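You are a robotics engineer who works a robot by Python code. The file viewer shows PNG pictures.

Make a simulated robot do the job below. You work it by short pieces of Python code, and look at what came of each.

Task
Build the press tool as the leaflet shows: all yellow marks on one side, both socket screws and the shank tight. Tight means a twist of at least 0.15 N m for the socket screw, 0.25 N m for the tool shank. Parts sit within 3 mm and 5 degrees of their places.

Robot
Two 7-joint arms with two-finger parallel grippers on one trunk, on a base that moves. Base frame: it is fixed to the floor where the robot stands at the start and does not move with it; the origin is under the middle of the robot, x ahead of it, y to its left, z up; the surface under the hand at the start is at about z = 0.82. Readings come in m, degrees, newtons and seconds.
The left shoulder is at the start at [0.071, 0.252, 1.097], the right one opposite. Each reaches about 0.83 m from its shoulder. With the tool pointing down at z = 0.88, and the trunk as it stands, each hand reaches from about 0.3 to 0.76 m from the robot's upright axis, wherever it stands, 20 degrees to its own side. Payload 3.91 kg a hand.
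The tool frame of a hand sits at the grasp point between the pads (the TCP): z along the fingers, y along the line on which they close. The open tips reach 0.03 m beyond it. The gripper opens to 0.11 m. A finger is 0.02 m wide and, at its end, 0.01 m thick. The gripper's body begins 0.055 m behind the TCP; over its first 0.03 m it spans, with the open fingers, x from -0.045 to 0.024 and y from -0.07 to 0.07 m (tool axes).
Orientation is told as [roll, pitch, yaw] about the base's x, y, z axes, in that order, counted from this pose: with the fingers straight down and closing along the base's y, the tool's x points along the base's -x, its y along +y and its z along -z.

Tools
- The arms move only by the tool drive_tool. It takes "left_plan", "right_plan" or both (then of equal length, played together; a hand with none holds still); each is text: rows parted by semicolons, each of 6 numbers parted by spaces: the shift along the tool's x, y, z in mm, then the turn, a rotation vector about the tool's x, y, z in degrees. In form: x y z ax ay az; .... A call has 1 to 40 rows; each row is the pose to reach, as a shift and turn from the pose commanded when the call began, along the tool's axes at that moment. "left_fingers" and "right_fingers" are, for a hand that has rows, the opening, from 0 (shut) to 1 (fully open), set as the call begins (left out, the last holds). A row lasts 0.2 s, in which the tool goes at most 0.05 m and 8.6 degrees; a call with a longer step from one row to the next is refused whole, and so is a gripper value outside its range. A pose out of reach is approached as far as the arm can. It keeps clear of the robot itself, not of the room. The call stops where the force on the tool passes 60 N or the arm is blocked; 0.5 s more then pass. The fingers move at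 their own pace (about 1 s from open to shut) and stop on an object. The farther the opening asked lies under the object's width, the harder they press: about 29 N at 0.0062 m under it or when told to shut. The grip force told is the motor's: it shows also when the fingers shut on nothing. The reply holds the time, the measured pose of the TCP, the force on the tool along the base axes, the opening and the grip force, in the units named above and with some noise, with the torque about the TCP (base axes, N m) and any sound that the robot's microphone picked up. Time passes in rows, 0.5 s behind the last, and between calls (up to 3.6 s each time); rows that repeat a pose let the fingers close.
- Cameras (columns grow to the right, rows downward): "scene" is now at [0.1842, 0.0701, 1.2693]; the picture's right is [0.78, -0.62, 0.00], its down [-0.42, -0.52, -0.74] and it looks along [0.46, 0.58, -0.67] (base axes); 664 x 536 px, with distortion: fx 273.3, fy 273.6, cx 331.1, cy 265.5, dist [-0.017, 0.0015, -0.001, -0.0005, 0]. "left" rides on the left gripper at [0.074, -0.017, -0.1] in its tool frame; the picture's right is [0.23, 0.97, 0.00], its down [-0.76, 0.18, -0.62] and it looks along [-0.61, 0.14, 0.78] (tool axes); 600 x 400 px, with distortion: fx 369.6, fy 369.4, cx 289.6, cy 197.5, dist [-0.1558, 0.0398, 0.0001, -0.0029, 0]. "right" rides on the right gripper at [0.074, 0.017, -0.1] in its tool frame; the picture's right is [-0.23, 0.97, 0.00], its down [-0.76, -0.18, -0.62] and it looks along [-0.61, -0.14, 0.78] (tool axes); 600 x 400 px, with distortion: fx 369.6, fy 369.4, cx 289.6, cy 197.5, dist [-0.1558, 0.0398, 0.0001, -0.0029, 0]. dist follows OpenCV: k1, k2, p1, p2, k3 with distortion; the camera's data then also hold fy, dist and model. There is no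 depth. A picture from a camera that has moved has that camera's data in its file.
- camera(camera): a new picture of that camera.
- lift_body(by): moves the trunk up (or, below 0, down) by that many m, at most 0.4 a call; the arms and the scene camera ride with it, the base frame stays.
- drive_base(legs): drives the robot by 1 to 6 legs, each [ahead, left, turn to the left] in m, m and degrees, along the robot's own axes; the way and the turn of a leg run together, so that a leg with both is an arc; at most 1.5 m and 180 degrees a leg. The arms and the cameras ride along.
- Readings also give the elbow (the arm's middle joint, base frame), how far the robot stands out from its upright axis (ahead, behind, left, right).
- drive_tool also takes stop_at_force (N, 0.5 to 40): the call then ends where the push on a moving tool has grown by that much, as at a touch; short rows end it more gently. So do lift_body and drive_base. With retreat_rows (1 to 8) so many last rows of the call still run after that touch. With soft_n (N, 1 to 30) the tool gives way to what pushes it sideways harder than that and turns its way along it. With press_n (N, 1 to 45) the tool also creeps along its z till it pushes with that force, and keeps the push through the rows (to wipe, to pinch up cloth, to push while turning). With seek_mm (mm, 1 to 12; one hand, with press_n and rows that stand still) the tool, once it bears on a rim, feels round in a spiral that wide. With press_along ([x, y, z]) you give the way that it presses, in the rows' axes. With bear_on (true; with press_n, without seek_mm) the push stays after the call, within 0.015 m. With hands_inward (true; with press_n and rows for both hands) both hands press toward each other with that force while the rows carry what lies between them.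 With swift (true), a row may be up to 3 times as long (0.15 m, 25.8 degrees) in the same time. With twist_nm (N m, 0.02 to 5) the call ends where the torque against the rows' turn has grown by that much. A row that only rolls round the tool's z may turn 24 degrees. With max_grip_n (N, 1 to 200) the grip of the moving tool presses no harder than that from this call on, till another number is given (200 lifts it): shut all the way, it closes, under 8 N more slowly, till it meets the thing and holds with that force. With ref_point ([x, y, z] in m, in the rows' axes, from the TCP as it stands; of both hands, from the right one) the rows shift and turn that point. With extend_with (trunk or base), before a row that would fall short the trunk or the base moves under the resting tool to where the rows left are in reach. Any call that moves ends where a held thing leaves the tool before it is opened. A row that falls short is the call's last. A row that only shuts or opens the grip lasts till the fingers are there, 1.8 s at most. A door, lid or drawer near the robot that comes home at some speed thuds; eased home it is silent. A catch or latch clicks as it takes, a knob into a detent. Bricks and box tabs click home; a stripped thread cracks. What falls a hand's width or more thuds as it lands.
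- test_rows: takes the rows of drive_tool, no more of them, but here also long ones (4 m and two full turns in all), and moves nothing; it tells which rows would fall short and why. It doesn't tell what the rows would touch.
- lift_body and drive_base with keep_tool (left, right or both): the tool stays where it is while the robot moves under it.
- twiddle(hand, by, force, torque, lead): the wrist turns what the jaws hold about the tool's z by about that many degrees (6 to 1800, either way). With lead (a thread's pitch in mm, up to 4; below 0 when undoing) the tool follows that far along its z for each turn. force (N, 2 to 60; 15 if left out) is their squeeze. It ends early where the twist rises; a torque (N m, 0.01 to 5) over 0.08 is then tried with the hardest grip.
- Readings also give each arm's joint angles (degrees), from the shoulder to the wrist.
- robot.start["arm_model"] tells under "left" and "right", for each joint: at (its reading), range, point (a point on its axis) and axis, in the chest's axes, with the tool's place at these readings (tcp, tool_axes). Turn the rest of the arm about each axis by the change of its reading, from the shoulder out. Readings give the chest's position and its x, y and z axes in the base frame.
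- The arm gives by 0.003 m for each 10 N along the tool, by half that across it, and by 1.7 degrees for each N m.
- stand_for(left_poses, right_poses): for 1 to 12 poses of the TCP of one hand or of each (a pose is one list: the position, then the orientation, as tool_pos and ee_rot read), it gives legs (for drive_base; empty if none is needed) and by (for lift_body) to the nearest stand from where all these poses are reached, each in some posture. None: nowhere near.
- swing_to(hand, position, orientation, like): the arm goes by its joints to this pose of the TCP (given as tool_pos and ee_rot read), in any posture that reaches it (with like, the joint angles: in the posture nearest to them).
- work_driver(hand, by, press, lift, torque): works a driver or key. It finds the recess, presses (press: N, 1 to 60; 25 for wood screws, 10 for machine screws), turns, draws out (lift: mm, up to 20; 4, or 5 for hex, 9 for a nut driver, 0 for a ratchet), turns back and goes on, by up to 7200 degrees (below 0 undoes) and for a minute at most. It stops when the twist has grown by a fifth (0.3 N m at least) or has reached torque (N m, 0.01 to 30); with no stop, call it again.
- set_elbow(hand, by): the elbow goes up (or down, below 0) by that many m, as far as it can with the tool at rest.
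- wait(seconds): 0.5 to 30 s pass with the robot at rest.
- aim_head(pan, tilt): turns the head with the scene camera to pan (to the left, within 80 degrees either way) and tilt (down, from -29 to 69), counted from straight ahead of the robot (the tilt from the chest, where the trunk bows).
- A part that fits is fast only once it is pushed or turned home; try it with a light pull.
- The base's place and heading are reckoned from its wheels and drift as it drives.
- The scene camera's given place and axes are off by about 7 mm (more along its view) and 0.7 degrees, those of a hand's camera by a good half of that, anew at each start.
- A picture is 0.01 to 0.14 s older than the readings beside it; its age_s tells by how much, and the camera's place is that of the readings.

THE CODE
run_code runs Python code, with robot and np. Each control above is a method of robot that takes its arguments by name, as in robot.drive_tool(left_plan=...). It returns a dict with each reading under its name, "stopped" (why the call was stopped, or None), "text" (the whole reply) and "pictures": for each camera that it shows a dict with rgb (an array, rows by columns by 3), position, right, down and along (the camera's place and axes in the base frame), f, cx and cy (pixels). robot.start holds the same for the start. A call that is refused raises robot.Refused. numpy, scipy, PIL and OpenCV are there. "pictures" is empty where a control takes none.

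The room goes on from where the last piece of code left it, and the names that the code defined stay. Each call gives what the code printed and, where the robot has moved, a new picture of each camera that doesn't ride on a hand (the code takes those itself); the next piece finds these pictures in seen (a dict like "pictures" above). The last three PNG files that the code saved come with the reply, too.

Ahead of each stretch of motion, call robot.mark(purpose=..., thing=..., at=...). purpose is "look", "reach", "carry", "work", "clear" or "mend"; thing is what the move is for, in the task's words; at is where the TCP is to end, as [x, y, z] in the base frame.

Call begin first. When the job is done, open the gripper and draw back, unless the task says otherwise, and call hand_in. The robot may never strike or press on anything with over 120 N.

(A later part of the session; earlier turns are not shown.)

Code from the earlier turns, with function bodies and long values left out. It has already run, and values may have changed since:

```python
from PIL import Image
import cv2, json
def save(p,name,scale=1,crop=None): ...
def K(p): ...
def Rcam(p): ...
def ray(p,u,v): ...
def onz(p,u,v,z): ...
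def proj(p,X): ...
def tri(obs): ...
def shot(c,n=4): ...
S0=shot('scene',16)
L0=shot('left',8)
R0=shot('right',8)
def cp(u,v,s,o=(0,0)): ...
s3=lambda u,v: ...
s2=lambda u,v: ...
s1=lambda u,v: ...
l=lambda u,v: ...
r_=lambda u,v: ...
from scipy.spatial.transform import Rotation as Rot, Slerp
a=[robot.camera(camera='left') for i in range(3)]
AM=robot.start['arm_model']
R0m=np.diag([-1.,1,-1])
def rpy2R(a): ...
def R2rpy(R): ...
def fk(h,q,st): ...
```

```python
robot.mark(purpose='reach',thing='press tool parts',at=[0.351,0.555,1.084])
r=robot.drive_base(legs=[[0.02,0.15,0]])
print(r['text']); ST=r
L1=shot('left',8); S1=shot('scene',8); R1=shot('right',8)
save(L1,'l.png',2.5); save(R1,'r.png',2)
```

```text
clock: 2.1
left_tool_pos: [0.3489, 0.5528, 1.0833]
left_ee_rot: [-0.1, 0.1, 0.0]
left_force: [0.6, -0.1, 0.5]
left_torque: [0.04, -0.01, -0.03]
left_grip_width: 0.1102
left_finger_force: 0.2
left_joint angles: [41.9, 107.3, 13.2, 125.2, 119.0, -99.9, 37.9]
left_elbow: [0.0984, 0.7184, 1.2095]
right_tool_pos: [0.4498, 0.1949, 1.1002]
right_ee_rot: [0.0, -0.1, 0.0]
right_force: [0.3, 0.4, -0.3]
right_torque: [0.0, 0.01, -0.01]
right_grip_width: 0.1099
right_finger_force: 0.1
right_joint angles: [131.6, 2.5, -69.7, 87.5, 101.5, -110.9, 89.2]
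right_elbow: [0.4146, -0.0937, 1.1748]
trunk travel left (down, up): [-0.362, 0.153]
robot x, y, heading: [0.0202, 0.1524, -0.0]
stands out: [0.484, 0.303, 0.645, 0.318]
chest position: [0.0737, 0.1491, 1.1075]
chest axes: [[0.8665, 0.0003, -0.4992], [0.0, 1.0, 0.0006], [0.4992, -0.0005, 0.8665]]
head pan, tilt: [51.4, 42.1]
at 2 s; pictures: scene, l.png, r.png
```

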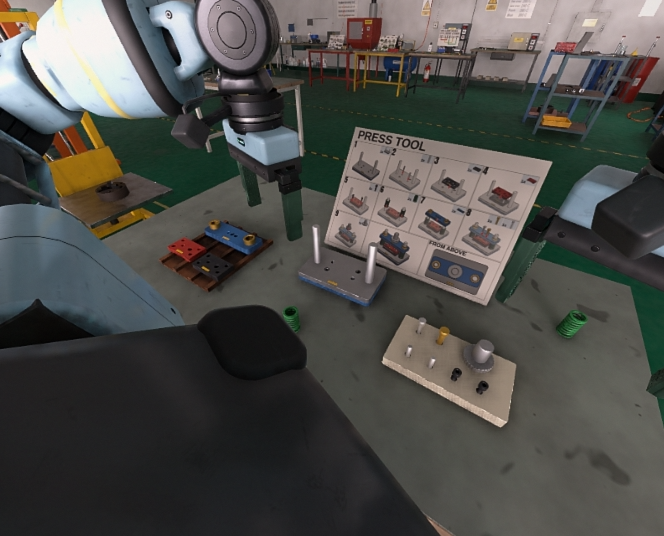

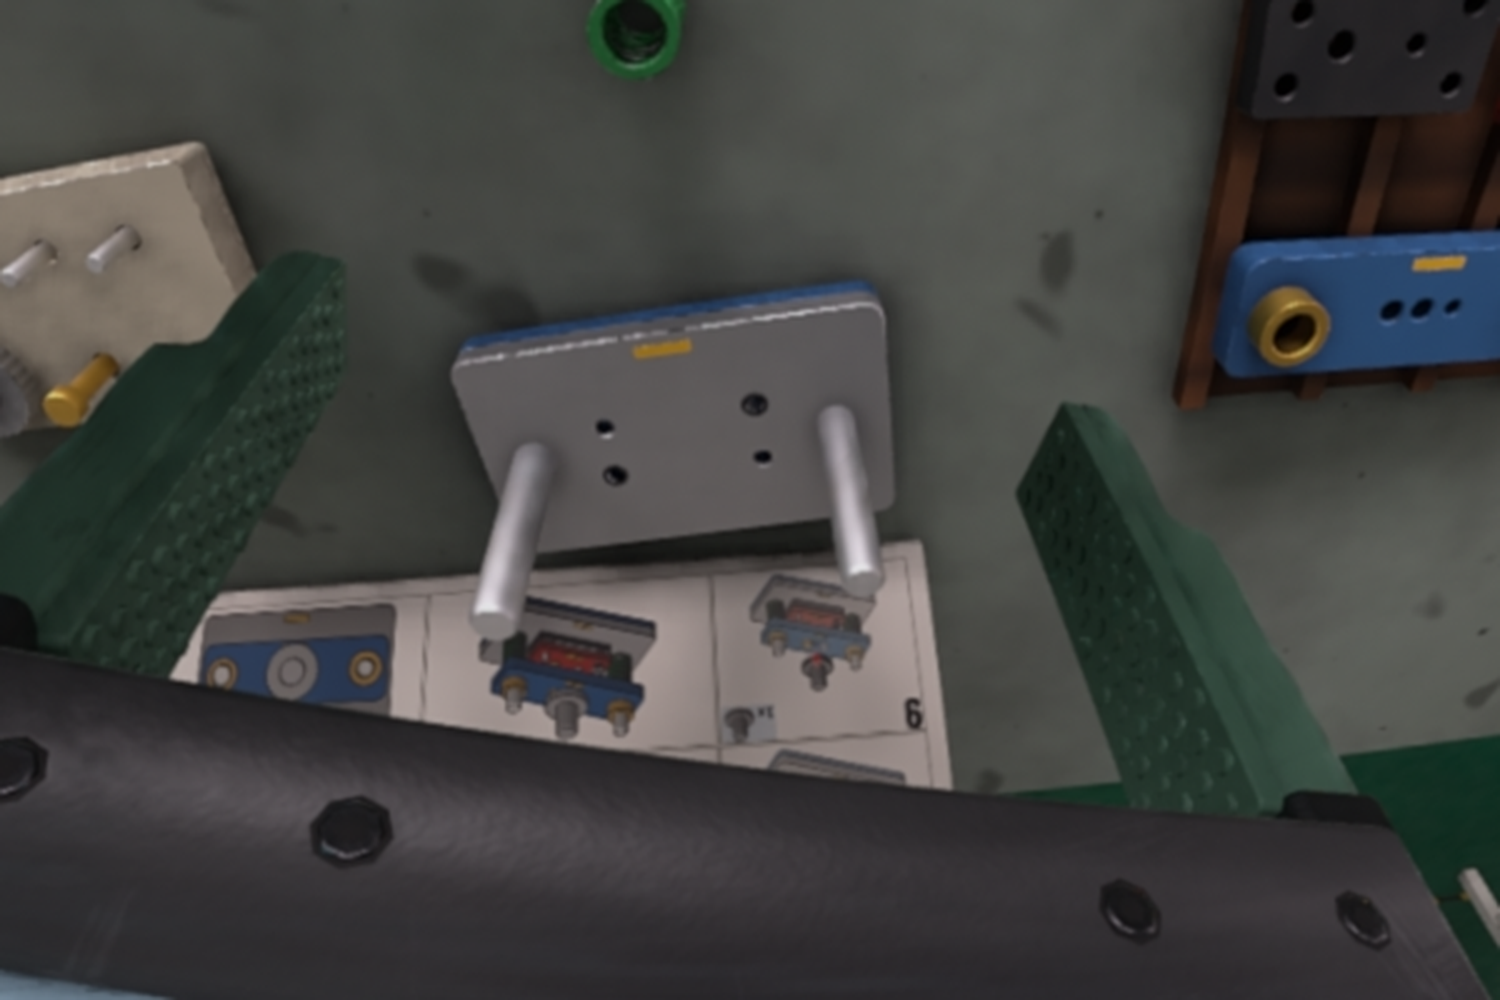

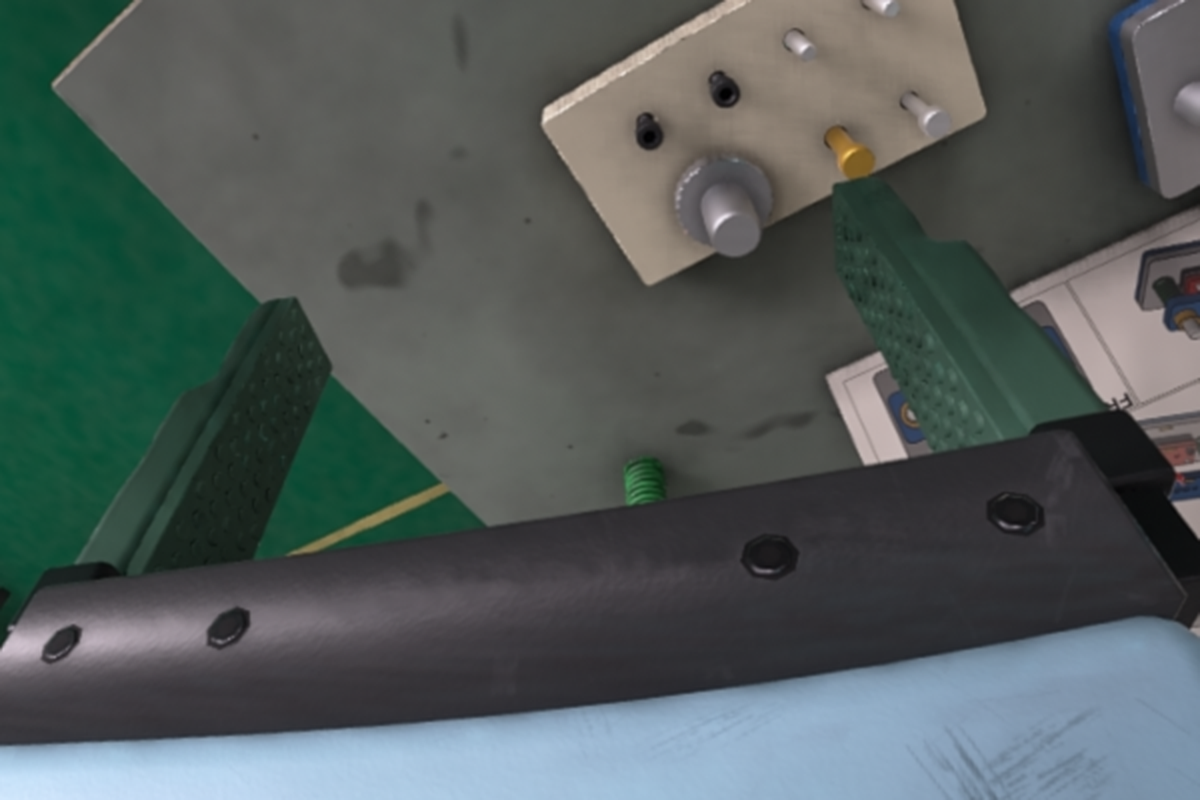

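```python
for p in (L0,L1,R0,R1,S0,S1): print(p['position'],p['right'],p['down'],p['along'])
l1=lambda u,v:(L1,)+cp(u,v,2.5); r1=lambda u,v:(R1,)+cp(u,v,2)
print('gold top',tri([l(330,403),l1(64,406)]), tri([r_(1147,151),r1(857,162)]))
print('dowel1 top',tri([l(376,299),l1(95,265)]))
print('dowel2 top',tri([l(301,304),l1(8,278)]),tri([r_(1121,44),r1(808,52)]))
print('spring top',tri([l(837,154),l1(635,33)]))
print('pillar top',tri([l(688,569),l1(494,625)]))
print('hole a',tri([l(727,414),l1(605,429)]))
print('hole b',tri([l(727,446),l1(615,475)]))
print('mark',tri([l(783,360),l1(662,349)]))
print('dot',tri([l(1084,266),l1(1098,213)]))
print('dot',tri([r_(793,199),r1(527,220)]),tri([r_(530,101),r1(256,136)]))
save(S1,'s.png',6,(320,120,560,310))
save(S1,'s2.png',6,(150,200,400,340))
save(S1,'s3.png',6,(370,290,610,440))
```

```text
[0.2567 0.3874 1.1849] [-0.2267  0.9739  0.0003] [0.7612 0.177  0.624 ] [ 0.6077  0.1417 -0.7815]
[0.2776 0.5357 1.1846] [-0.2283  0.9736  0.0004] [0.7612 0.1782 0.6235] [ 0.607   0.1426 -0.7818]
[0.3553 0.0638 1.2015] [ 0.2268  0.9739 -0.0005] [ 0.7612 -0.1769  0.6239] [ 0.6076 -0.1418 -0.7815]
[0.3754 0.211  1.2019] [ 0.2273  0.9738 -0.0006] [ 0.7618 -0.1775  0.623 ] [ 0.6066 -0.1421 -0.7823]
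[0.1842 0.0701 1.2693] [ 0.7814 -0.624   0.    ] [-0.4181 -0.5236 -0.7423] [ 0.4632  0.58   -0.6701]
[0.2038 0.2184 1.2693] [ 0.7814 -0.6241 -0.0004] [-0.4182 -0.5231 -0.7426] [ 0.4633  0.5804 -0.6697]
gold top (array([0.5271, 0.3132, 0.8836]), [np.float64(0.7), np.float64(0.7)]) (array([0.5209, 0.3084, 0.8788]), [np.float64(0.0), np.float64(0.0)])
dowel1 top (array([0.4639, 0.3318, 0.8725]), [np.float64(0.9), np.float64(0.9)])
dowel2 top (array([0.4751, 0.2944, 0.8736]), [np.float64(1.6), np.float64(1.6)]) (array([0.4694, 0.2912, 0.8699]), [np.float64(0.1), np.float64(0.1)])
spring top (array([0.3412, 0.5225, 0.876 ]), [np.float64(1.5), np.float64(1.5)])
pillar top (array([0.5382, 0.5096, 0.9501]), [np.float64(0.9), np.float64(0.9)])
hole a (array([0.5125, 0.5372, 0.8497]), [np.float64(1.0), np.float64(1.0)])
hole b (array([0.5353, 0.5454, 0.8516]), [np.float64(0.9), np.float64(0.9)])
mark (array([0.4665, 0.554 , 0.8512]), [np.float64(1.1), np.float64(1.1)])
dot (array([0.3731, 0.7152, 0.831 ]), [np.float64(1.1), np.float64(1.1)])
dot (array([0.5418, 0.1418, 0.8215]), [np.float64(0.1), np.float64(0.1)]) (array([0.4589, 0.0137, 0.82  ]), [np.float64(0.3), np.float64(0.3)])
at 2 s; pictures: s.png, s2.png, s3.png
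```

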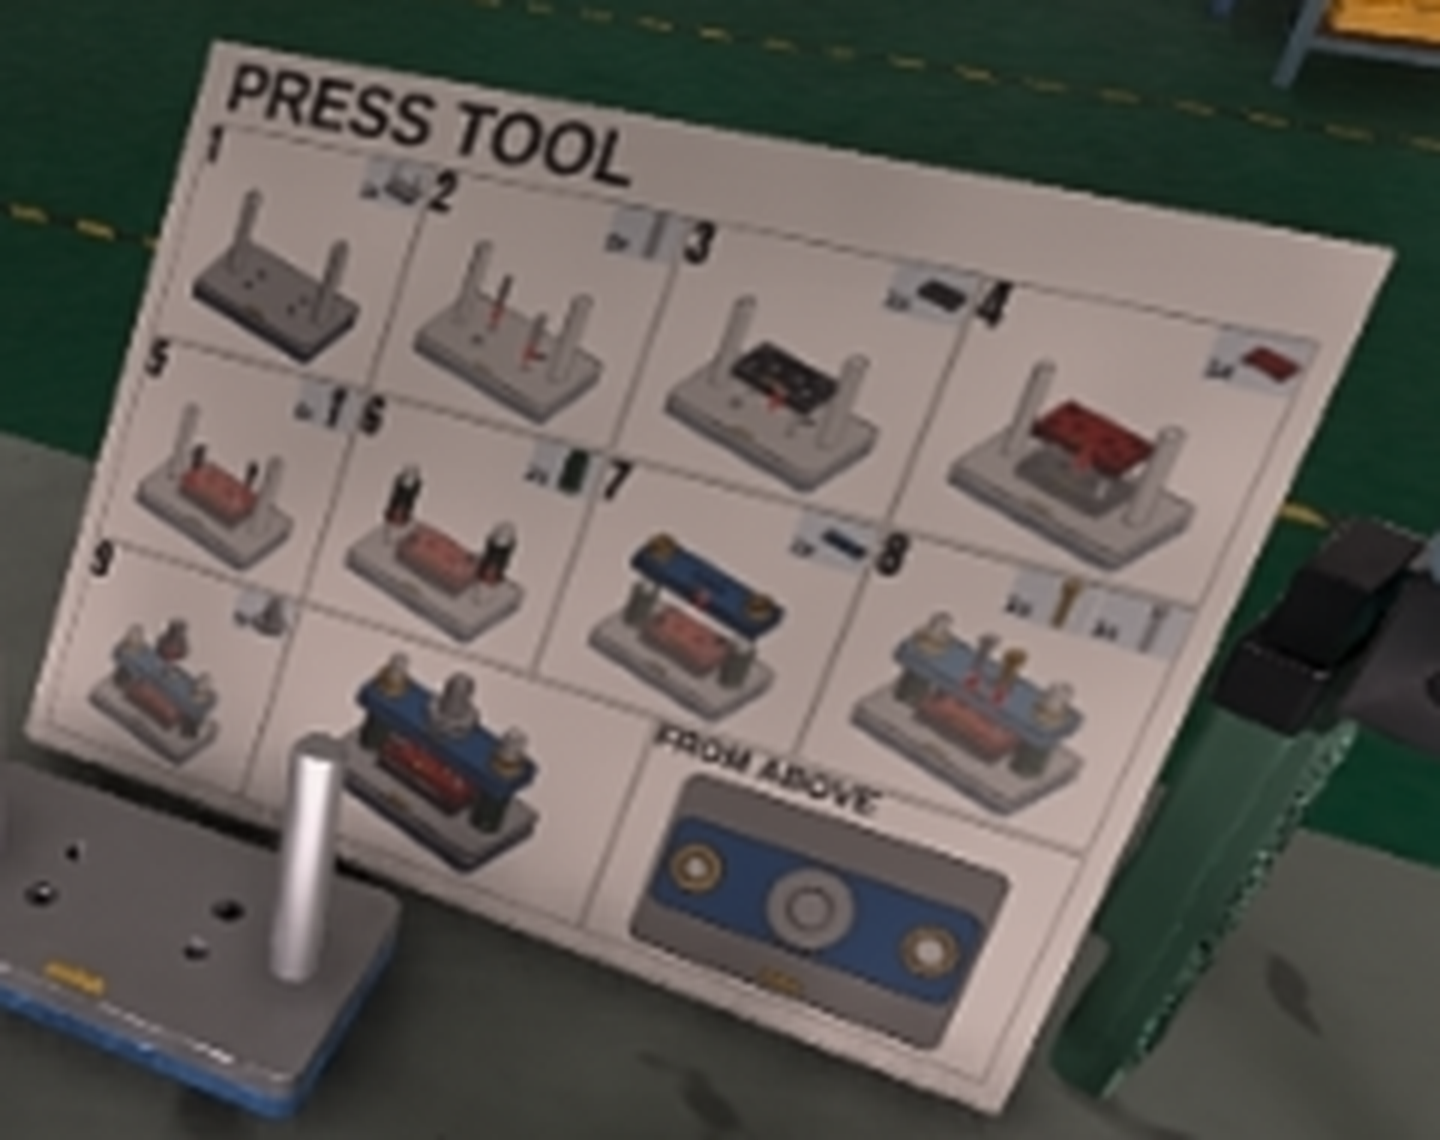

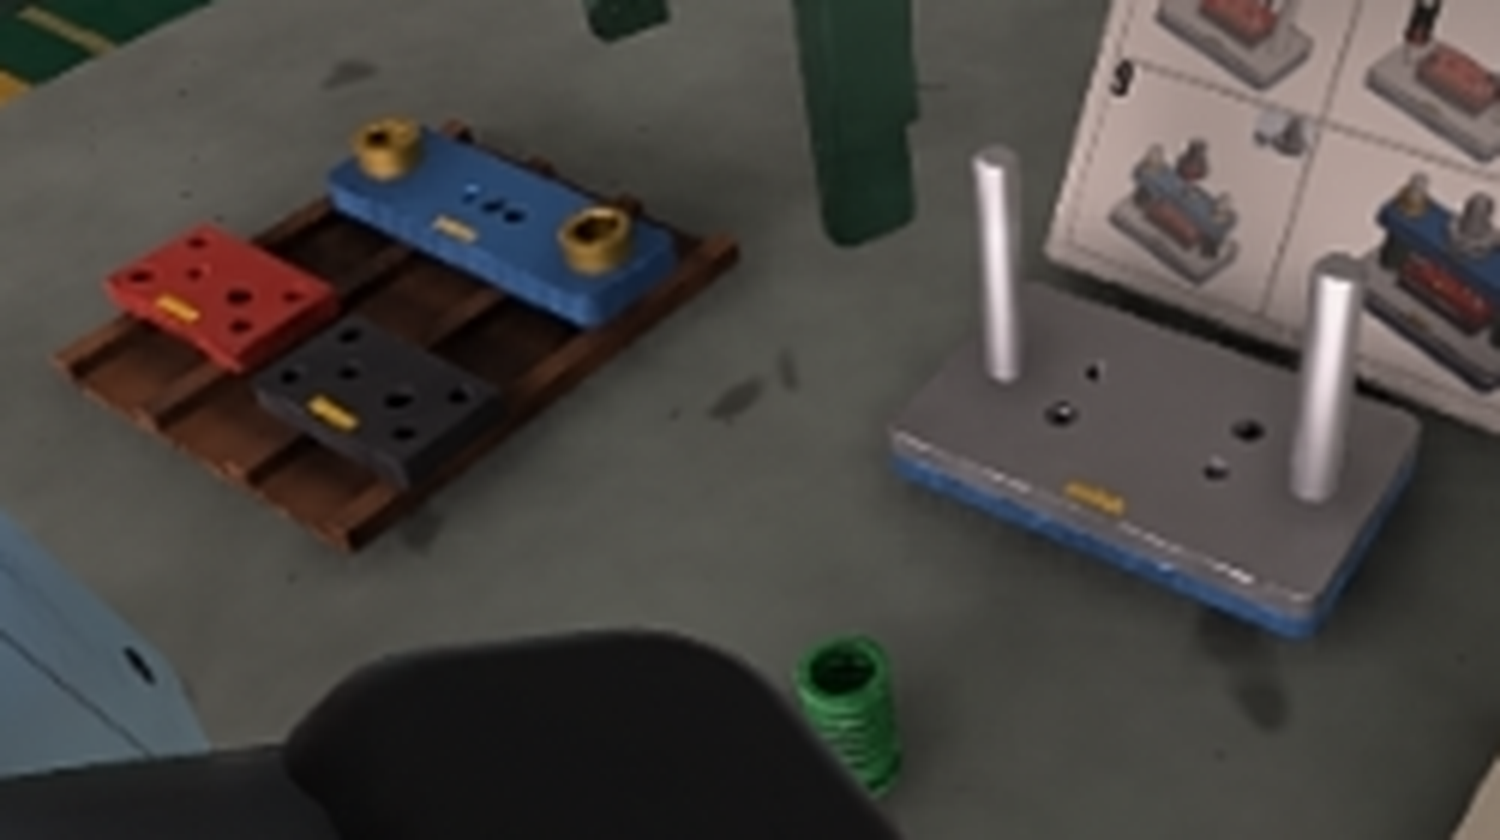

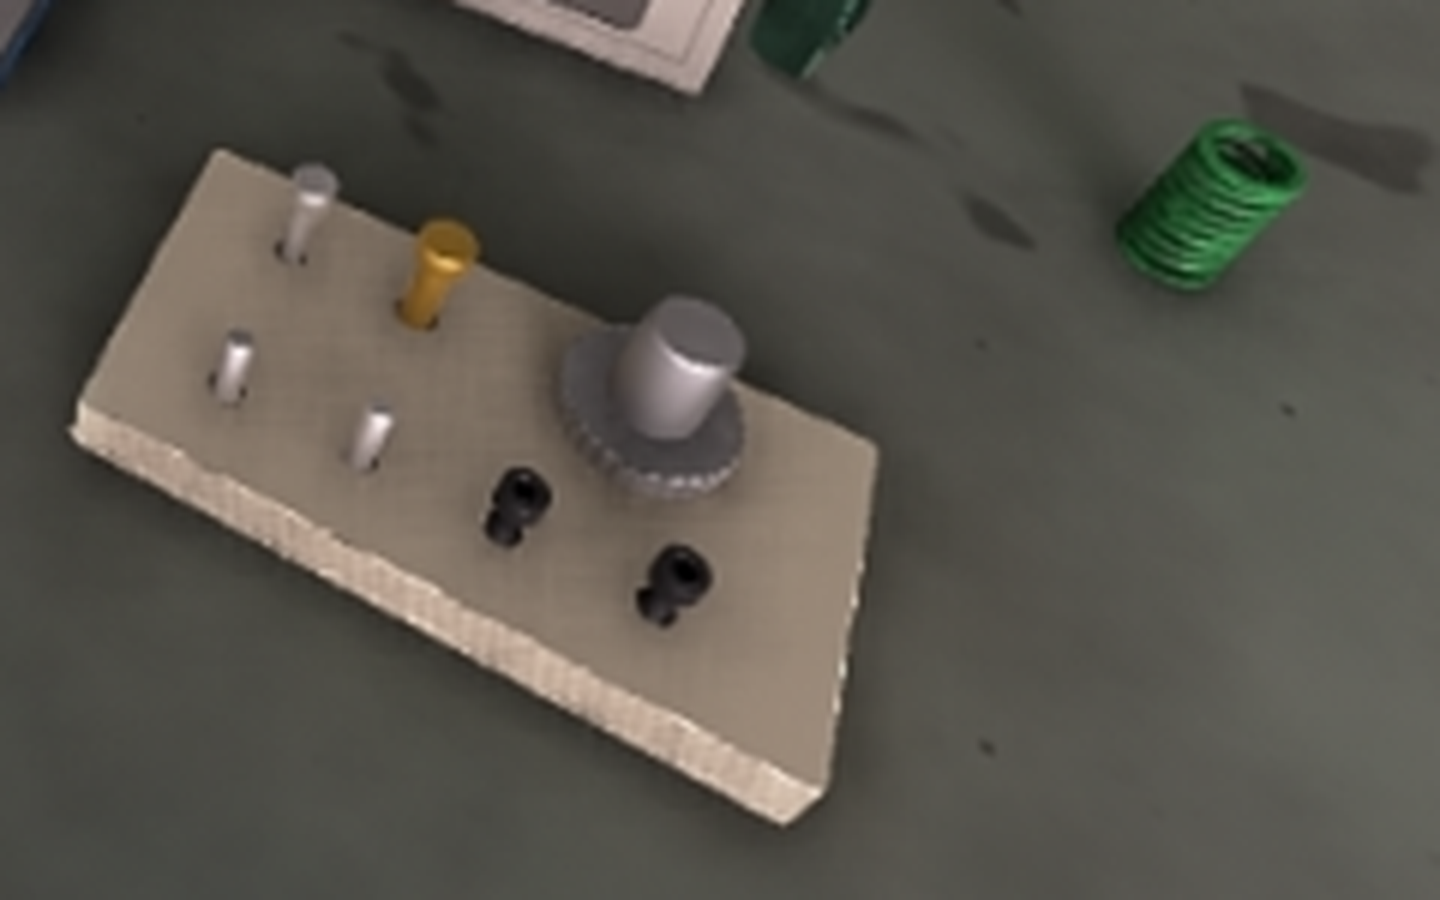

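```python
LOG=[]
def log(r):
    global ST
    ST={**ST,**{k:v for k,v in r.items() if k!='pictures'}}; LOG.append({k:v for k,v in r.items() if k!='pictures'}); return r
log(r)
for h,ps,sts in (('left',(L0,L1),(robot.start,ST)),('right',(R0,R1),(robot.start,ST))):
    for p,st in zip(ps,sts):
        t,R,_=fk(h,st[h+'_joint angles'],st)
        print(h,t,R.T@(p['position']-t)); print((R.T@Rcam(p)).T)
Rct=R0m.T@Rot.from_matrix([Rcam(L0),Rcam(L1)]).mean().as_matrix()
ct=np.array([0.074,-0.017,-0.1005])
def toolcam(c=None,R=None):
    c=ct if c is None else c; R=Rct if R is None else R
    p={k:L0[k] for k in('f','fy','cx','cy','dist')}; p.update(position=c,right=R[:,0],down=R[:,1],along=R[:,2]); return p
print(proj(toolcam(),[[.01,-.055,.03],[-.01,-.055,.03],[.01,.055,.03],[-.01,.055,.03],[0,0,.03],[0,0,0]]))
def view(p,name,crop,s,pts=(),curves=(),gamma=1.0,grid=10):
    im=p['rgb'][crop[1]:crop[3],crop[0]:crop[2]].astype(np.float32)/255
    im=(np.clip(cv2.resize(im**gamma,None,fx=s,fy=s,interpolation=cv2.INTER_CUBIC),0,1)*255).astype(np.uint8).copy()
    f=lambda q:(int(round(((q[0]-crop[0]+.5)*s-.5))),int(round(((q[1]-crop[1]+.5)*s-.5))))
    if grid:
        for u in range(-(-crop[0]//grid)*grid,crop[2],grid):
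            x=f((u,0))[0]; cv2.line(im,(x,0),(x,8),(255,255,0),1); cv2.putText(im,str(u),(x-12,20),0,.4,(255,255,0),1)
        for v in range(-(-crop[1]//grid)*grid,crop[3],grid):
            y=f((0,v))[1]; cv2.line(im,(0,y),(8,y),(255,255,0),1); cv2.putText(im,str(v),(10,y+4),0,.4,(255,255,0),1)
    for q in pts: cv2.drawMarker(im,f(q),(255,0,255),cv2.MARKER_CROSS,9,1)
    for c in curves:
        for q in c:
            if abs(q[0])<5000 and abs(q[1])<5000: cv2.circle(im,f(q),1,(0,255,255),-1)
    if name: Image.fromarray(im).save(name)
    return im
pp=proj(toolcam(),[[x,y,z] for x in(.01,-.01) for y in(.055,-.055) for z in (.03,0,-.03)])
view(L1,'a.png',(0,80,180,280),6,pp,gamma=.6); view(L1,'b.png',(390,140,600,345),6,pp,gamma=.6)
view(S1,'c.png',(215,110,325,250),8,gamma=.6)
```

```text
left [0.3299 0.4039 1.0837] [ 0.0733 -0.0166 -0.1011]
[[ 0.2276  0.9737 -0.0005]
 [-0.7604  0.1775 -0.6248]
 [-0.6083  0.1425  0.7808]]
left [0.3504 0.5529 1.0839] [ 0.0729 -0.0173 -0.1006]
[[ 0.2292  0.9734  0.    ]
 [-0.7604  0.1791 -0.6243]
 [-0.6077  0.1429  0.7812]]
right [0.4285 0.0461 1.1002] [ 0.0732  0.0177 -0.1013]
[[-0.2272  0.9738  0.0003]
 [-0.7612 -0.1773 -0.6237]
 [-0.6074 -0.1418  0.7816]]
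right [0.449  0.1951 1.1002] [ 0.0736  0.016  -0.1017]
[[-0.2277  0.9737  0.001 ]
 [-0.7618 -0.1775 -0.623 ]
 [-0.6065 -0.1426  0.7823]]
[[152.9952  93.379 ]
 [152.0975 138.3446]
 [421.8173 150.0835]
 [402.9303 187.1104]
 [288.7749 143.1483]
 [288.6754 187.7045]]
at 2 s; pictures: a.png, b.png, c.png
```

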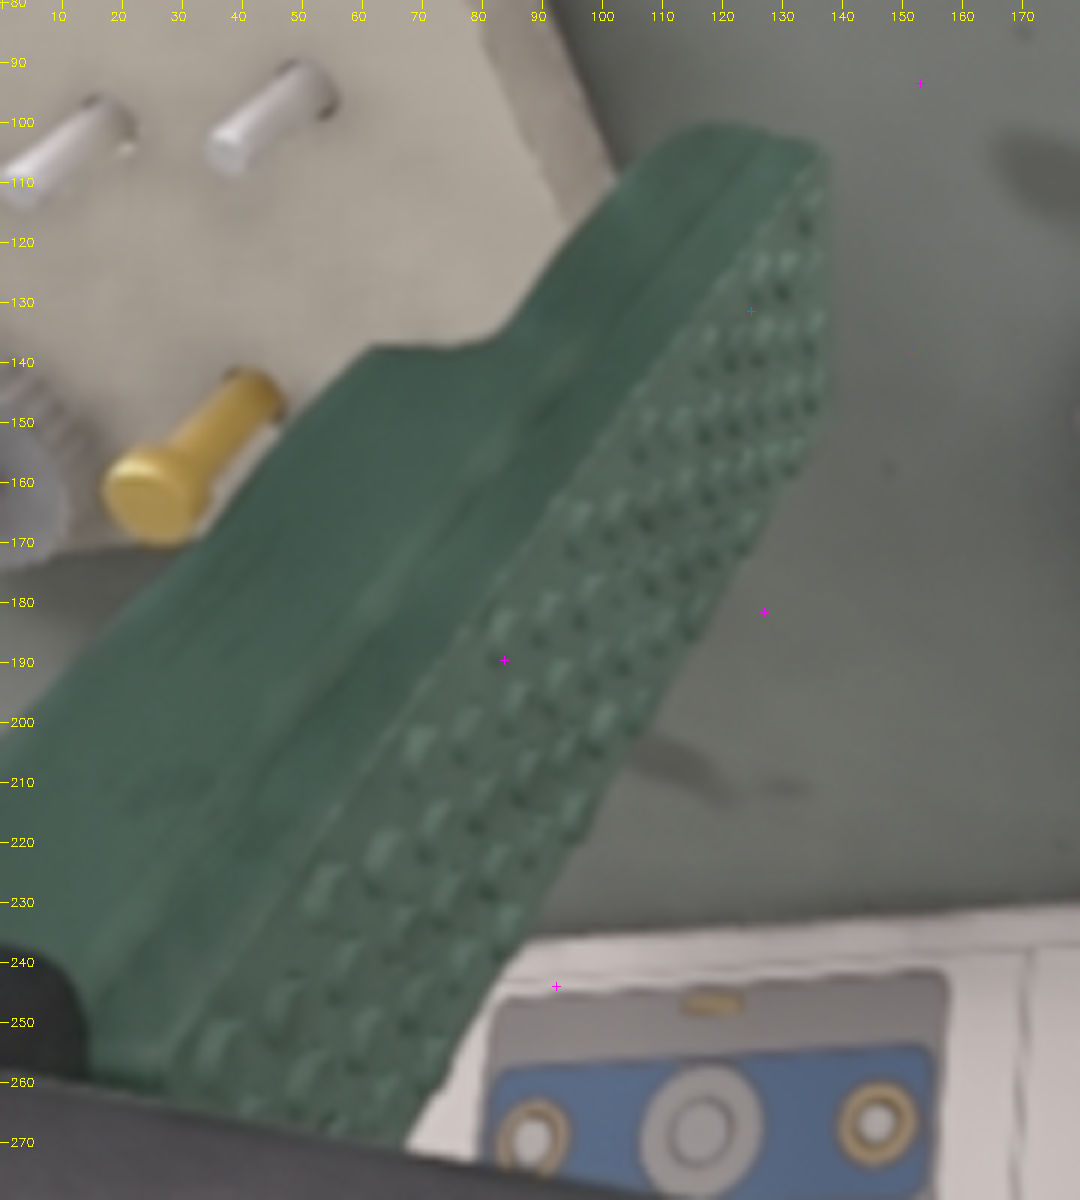

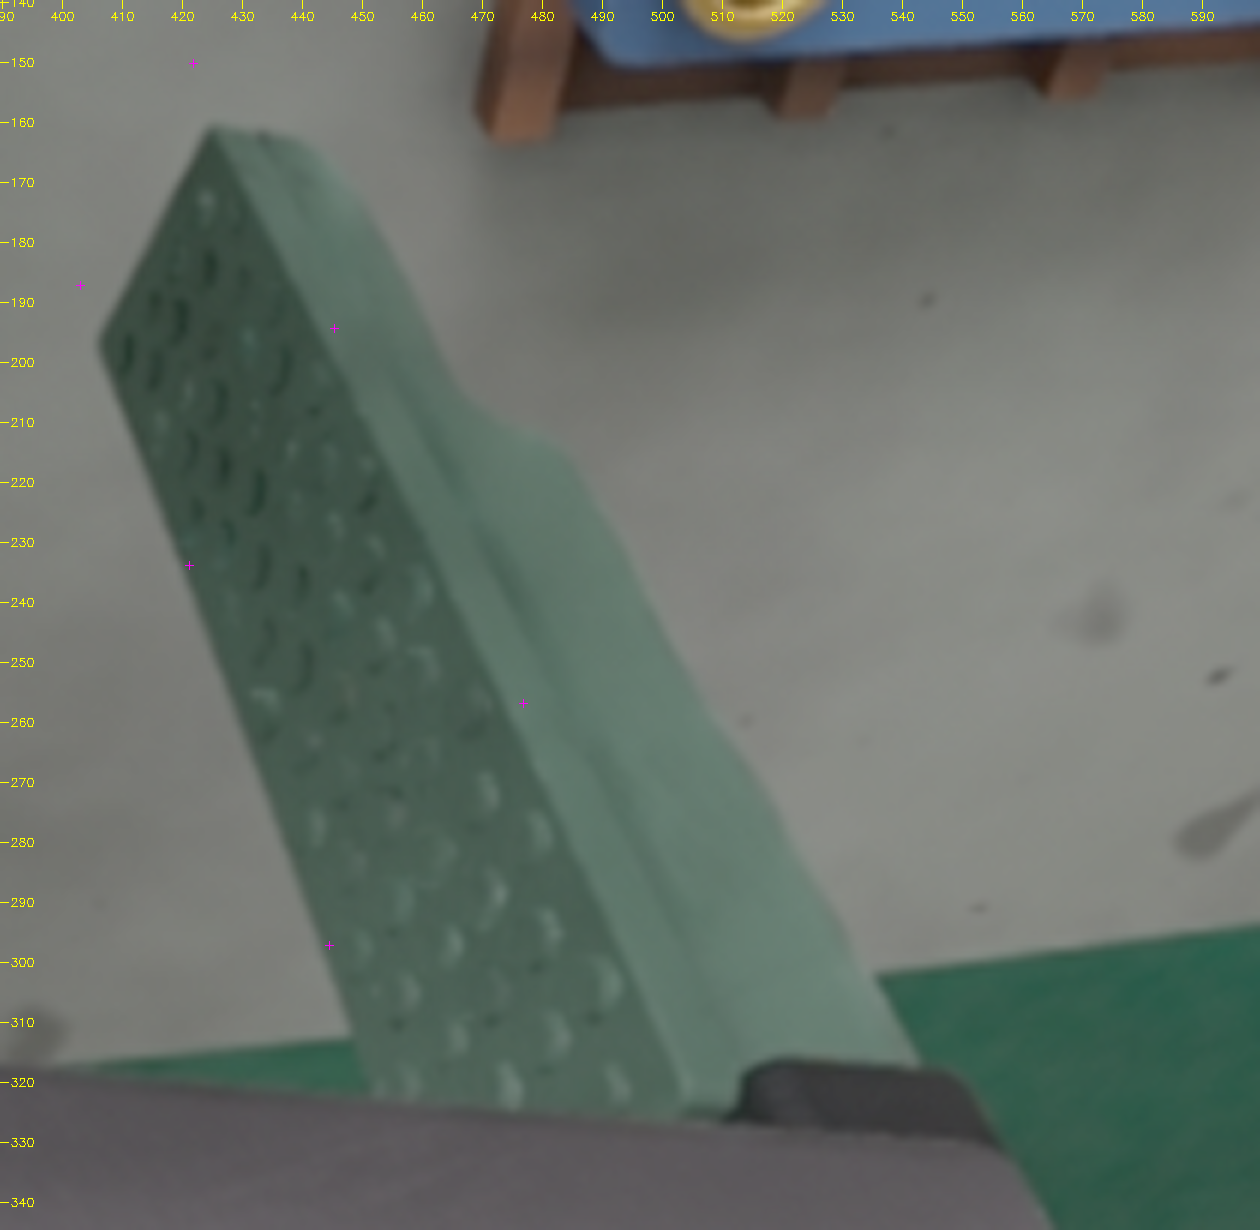

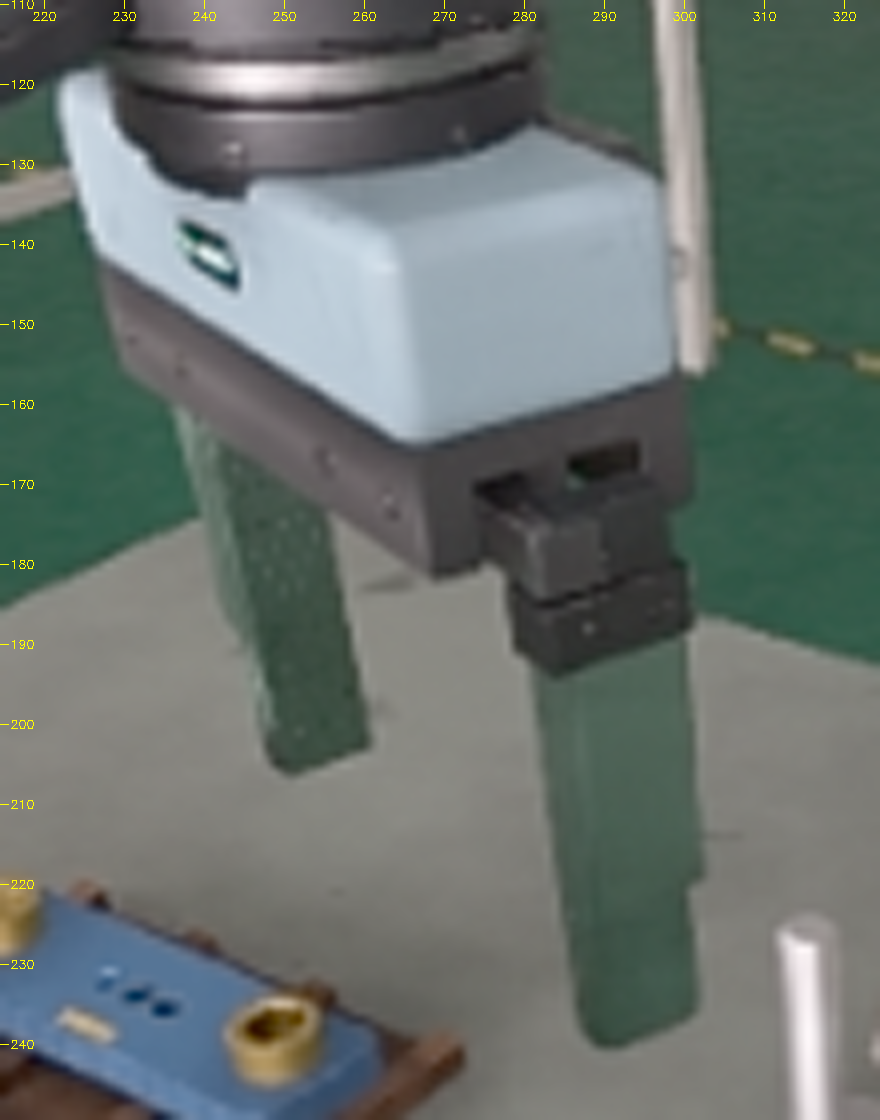

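```python
from scipy.optimize import least_squares
FP=np.array([[.01,-.055,.03],[-.01,-.055,.03],[.01,.055,.03],[-.01,.055,.03]]); FU=np.array([[138.5,104.5],[138.5,148],[424.7,160.3],[406,197]])
ct0=np.array([0.074,-0.0172,-0.1005]); Rct0=Rct.copy()
def res(x):
    return np.r_[(proj(toolcam(ct0+x[:3],Rot.from_rotvec(x[3:]).as_matrix()@Rct0),FP)-FU).ravel()/0.7,x[:3]/0.005,x[3:]/np.radians(.4)]
s=least_squares(res,np.zeros(6),x_scale=1e-3); print(s.x[:3]*1000,np.degrees(s.x[3:]),s.fun)
HE=s.x.copy()
def tc(x=None):
    x=HE if x is None else x
    return toolcam(ct0+x[:3],Rot.from_rotvec(x[3:]).as_matrix()@Rct0)
def onx(p,u,v,x):
    d=ray(p,u,v); o=p['position']; return o+d*(x-o[0])/d[0]
for px in [(442,164),(451,175),(467,206),(484,215),(536,302),(543,317),(550,319),(556,330),(504,323),(115,101),(104,108),(83,136),(61,137),(0,203),(28,257)]:
    print(px,onx(tc(),*px,0.01)*1000)
def toolpose(p):
    R=Rcam(p)@Rct0.T; return p['position']-R@ct0,R
def camat(p,t,R,x=None):
    c=tc(x); q=dict(p); Rc=R@Rcam(c); q.update(position=t+R@c['position'],right=Rc[:,0],down=Rc[:,1],along=Rc[:,2]); return q
def fix(p): return camat(p,*toolpose(p))
L0c,L1c=fix(L0),fix(L1)
l=lambda u,v:(L0c,)+cp(u,v,2); l1=lambda u,v:(L1c,)+cp(u,v,2.5)
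print('gold top',tri([l(330,403),l1(64,406)]))
print('dowel1 top',tri([l(376,299),l1(95,265)]))
print('spring top',tri([l(837,154),l1(635,33)]))
print('pillar top',tri([l(688,569),l1(494,625)]))
print('hole a',tri([l(727,414),l1(605,429)]))
print('hole b',tri([l(727,446),l1(615,475)]))
print('dot',tri([l(1084,266),l1(1098,213)]))
for n,px,z in [('FR',(605,429),.843),('BR',(615,475),.843),('FL',(754,404),.843),('BL',(763,458),.843),('PR',(494,625),.943),('PL',(862,581),.943)]: print(n,onz(*l1(*px),z))
view(L1,'a.png',(170,100,380,270),7,gamma=.8)
```

```text
[-0.1376  2.5684 10.267 ] [-0.156  -0.2178  0.4212] [-0.1373 -2.4864  0.9933  2.3365  0.4557 -1.0299 -1.4102  1.3988 -0.0275  0.5137  2.0534 -0.3901 -0.5445  1.053 ]
(442, 164) [10.     62.5379 29.4793]
(451, 175) [10.     63.9141 22.3457]
(467, 206) [10.     63.1052  3.5899]
(484, 215) [10.     68.6788  0.1968]
(536, 302) [ 10.      69.8301 -35.9005]
(543, 317) [ 10.      69.3787 -40.8403]
(550, 319) [ 10.      71.6158 -41.3085]
(556, 330) [ 10.      71.5872 -44.7135]
(504, 323) [ 10.     54.646 -43.75 ]
(115, 101) [ 10.     -62.8663  28.3049]
(104, 108) [ 10.     -64.3198  22.0797]
(83, 136) [ 10.     -63.2568   3.3343]
(61, 137) [ 10.     -68.9178   0.8811]
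(0, 203) [ 10.     -69.1176 -29.662 ]
(28, 257) [ 10.     -54.9571 -43.2385]
gold top (array([0.5271, 0.3148, 0.8741]), [np.float64(0.1), np.float64(0.1)])
dowel1 top (array([0.4642, 0.3338, 0.8628]), [np.float64(0.3), np.float64(0.3)])
spring top (array([0.3429, 0.5254, 0.8663]), [np.float64(0.9), np.float64(0.9)])
pillar top (array([0.5398, 0.5108, 0.9407]), [np.float64(0.3), np.float64(0.3)])
hole a (array([0.5146, 0.5389, 0.8404]), [np.float64(0.4), np.float64(0.4)])
hole b (array([0.5375, 0.547 , 0.8423]), [np.float64(0.3), np.float64(0.3)])
dot (array([0.3763, 0.7177, 0.8222]), [np.float64(0.5), np.float64(0.5)])
FR [0.5132 0.5388 0.843 ]
BR [0.5374 0.5469 0.843 ]
FL [0.4864 0.5991 0.843 ]
BL [0.5134 0.61   0.843 ]
PR [0.5377 0.511  0.943 ]
PL [0.4865 0.6354 0.943 ]
at 2 s; pictures: a.png
```

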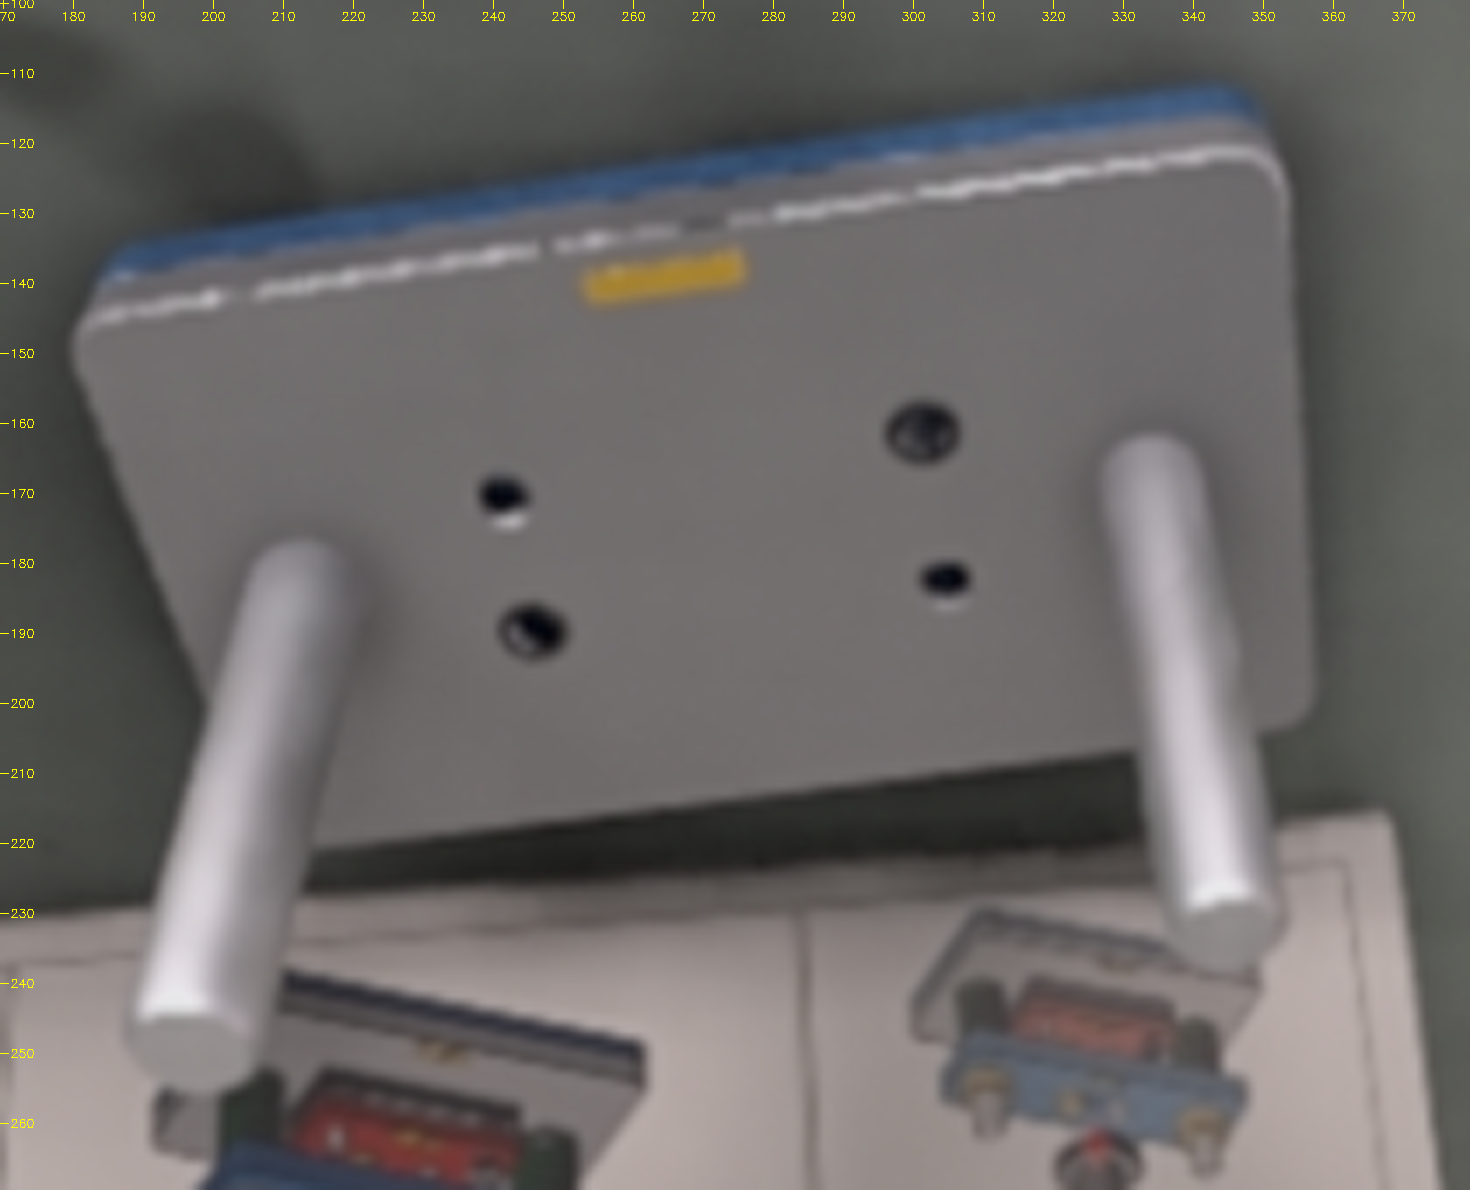

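```python
from scipy.interpolate import interp1d
from scipy.ndimage import gaussian_filter1d
def Ry(yaw): return rpy2R([0,0,yaw])
CMD={'left':(np.array([0.3505,0.5529,1.0839]),Ry(0)),'right':(np.array([0.4493,0.1950,1.1002]),Ry(0))}
def asR(o): return Ry(o) if np.isscalar(o) else (np.array(o) if np.ndim(o)==2 else rpy2R(o))
def path(h,wps,v=0.04,w=7.5,n=None,blend=0.03):
    """wps: list of (pos, ori); corners rounded, eased ends"""
    Ps=[CMD[h][0]]+[np.array(p,float) for p,o in wps]; Rs=[CMD[h][1]]+[asR(o) for p,o in wps]
    m=len(Ps); sl=Slerp(np.arange(m),Rot.from_matrix(Rs))
    Q=[np.r_[p,i] for i,p in enumerate(Ps)]; D=[Q[0]]
    for i in range(1,m):
        if i<m-1:
            la=np.linalg.norm(Ps[i]-Ps[i-1])+1e-9; lb=np.linalg.norm(Ps[i+1]-Ps[i])+1e-9
            a=Q[i]+(Q[i-1]-Q[i])*min(blend/la,.5); b=Q[i]+(Q[i+1]-Q[i])*min(blend/lb,.5)
            D+=list(np.linspace(D[-1],a,30)[1:]); D+=[(1-t)**2*a+2*t*(1-t)*Q[i]+t*t*b for t in np.linspace(0,1,20)[1:]]
        else: D+=list(np.linspace(D[-1],Q[i],30)[1:])
    D=np.array(D); RR=sl(np.clip(D[:,3],0,m-1))
    c=np.r_[0,np.cumsum(np.maximum(np.linalg.norm(np.diff(D[:,:3],axis=0),axis=1)/v,np.degrees((RR[:-1].inv()*RR[1:]).magnitude())/w)+1e-9)]
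    N=n or int(np.ceil(c[-1]+min(2,c[-1]*0.7+.3)))
    t=np.linspace(0,N,N*20+1); ra=min(2,N*0.4); vel=np.clip(np.minimum(t,N-t)/ra,0,1); sc=np.r_[0,np.cumsum((vel[1:]+vel[:-1])/2)]; sc=sc[20::20]/sc[-1]*c[-1]
    E=interp1d(c,D,axis=0)(np.clip(sc,0,c[-1]))
    return [(e[:3],sl(np.clip(e[3],0,m-1)).as_matrix()) for e in E]
def rows(h,poses):
    p0,R0_=CMD[h]
    return '; '.join(' '.join('%.3f'%x for x in np.r_[R0_.T@(p-p0)*1000,Rot.from_matrix(R0_.T@R).as_rotvec(degrees=True)]) for p,R in poses)
def brief(r,h='left'):
    print('t',r['clock'],'stop:',r['stopped'],'| pos',r[h+'_tool_pos'],'rot',r[h+'_ee_rot'],'F',r[h+'_force'],'T',r[h+'_torque'],'w',r[h+'_grip_width'],'gf',r[h+'_finger_force'],'q',r[h+'_joint angles'])
    ex={k:v for k,v in r.items() if k not in robot.start and k!='pictures'}
    if ex: print('   ',ex)
def play(poses,f=None,h='left',quiet=False,**kw):
    a={h+'_plan':rows(h,poses)}
    if f is not None: a[h+'_fingers']=f
    r=log(robot.drive_tool(**a,**kw))
    if r['stopped'] or 'press_n' in kw or 'soft_n' in kw: CMD[h]=(np.array(r[h+'_tool_pos']),rpy2R(r[h+'_ee_rot'])); LOG[-1]['cmd']=None
    else: CMD[h]=poses[-1]; LOG[-1]['cmd']=poses[-1]
    if not quiet: brief(r,h)
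    return r
def go(wps,f=None,h='left',v=0.04,w=7.5,blend=0.03,**kw): return play(path(h,wps,v,w,blend=blend),f,h,**kw)
def test(wps,h='left',**kw): print(robot.test_rows(**{h+'_plan':rows(h,path(h,wps,**kw))})['text'])
pl=path('left',[([0.464,0.333,0.95],22)]); pr=path('right',[([0.40,-0.12,1.10],0)],n=len(pl)+1); pl=path('left',[([0.464,0.333,0.95],22)],n=len(pr))
print(len(pl)); t=robot.test_rows(left_plan=rows('left',pl),right_plan=rows('right',pr)); print(t)
```

```text
11
{'stopped': None, 'text': 'every row is in reach', 'every row is in reach': '', 'pictures': {}}
at 2 s; pictures: scene
```

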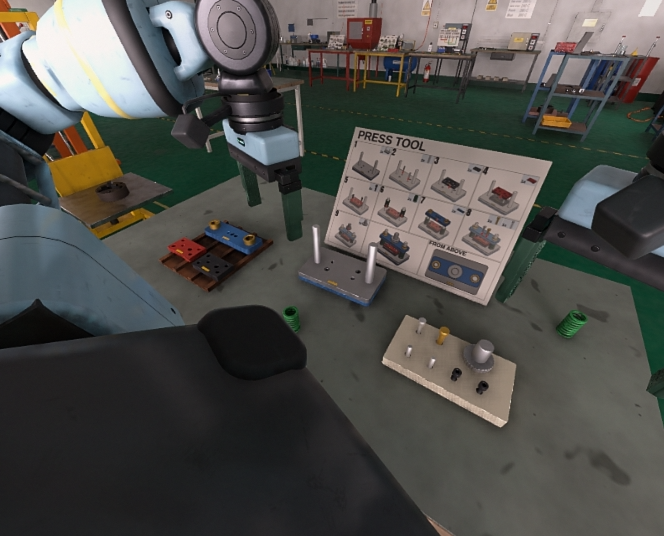

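```python
pl=path('left',[([0.464,0.333,0.925],22)],n=len(pr))
robot.mark(purpose='reach',thing='dowel pin',at=[0.464,0.333,0.885])
r=log(robot.drive_tool(left_plan=rows('left',pl),right_plan=rows('right',pr),left_fingers=0.25))
CMD['left']=pl[-1]; CMD['right']=pr[-1]; LOG[-1]['cmd']=pl[-1]
brief(r); brief(r,'right')
V={}
def snap(name,n=6):
    p=shot('left',n); p['st']=dict(ST); p['cmd']=CMD['left']; V[name]=p
    t,R=toolpose(p); tf,Rf,_=fk('left',ST['left_joint angles'],ST)
    print(name,'cam->tool',t,R2rpy(R).round(2),'fk',tf,R2rpy(Rf).round(2),'cmd',CMD['left'][0],R2rpy(CMD['left'][1]).round(2),'chest',ST['chest position'])
    return fix(p)
V['L0']=L0;V['L1']=L1
p=snap('d1a'); view(p,'a.png',(0,0,600,340),2.5,grid=50,pts=proj(p,[[0.4642,0.3338,0.8628],[0.5271,0.3148,0.8741]]))
view(p,'b.png',(170,30,340,200),7)
```

```text
t 4.7 stop: None | pos [0.4626, 0.3315, 0.9267] rot [0.2, -0.1, 22.3] F [1.2, 0.3, 0.4] T [-0.01, 0.01, -0.01] w 0.0274 gf 0.1 q [-26.2, 143.0, 52.3, 118.3, 107.7, -65.2, 90.6]
    {"left joints allow a turn about the tool's z of": [260.0, -80.0], "right joints allow a turn about the tool's z of": [110.0, -240.0]}
t 4.7 stop: None | pos [0.3996, -0.1194, 1.101] rot [0.0, -0.1, 0.1] F [-0.3, 0.1, 0.1] T [0.02, -0.03, -0.02] w 0.1099 gf 0.0 q [143.5, 59.8, -80.2, 121.9, 117.2, -108.4, 67.6]
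    {"left joints allow a turn about the tool's z of": [260.0, -80.0], "right joints allow a turn about the tool's z of": [110.0, -240.0]}
d1a cam->tool [0.4636 0.3333 0.927 ] [ 0.37 -0.05 22.15] fk [0.4631 0.3319 0.9268] [ 0.31 -0.11 22.2 ] cmd [0.464 0.333 0.925] [ 0.  0. 22.] chest [0.0725, 0.149, 1.1079]
at 5 s; pictures: scene, a.png, b.png
```

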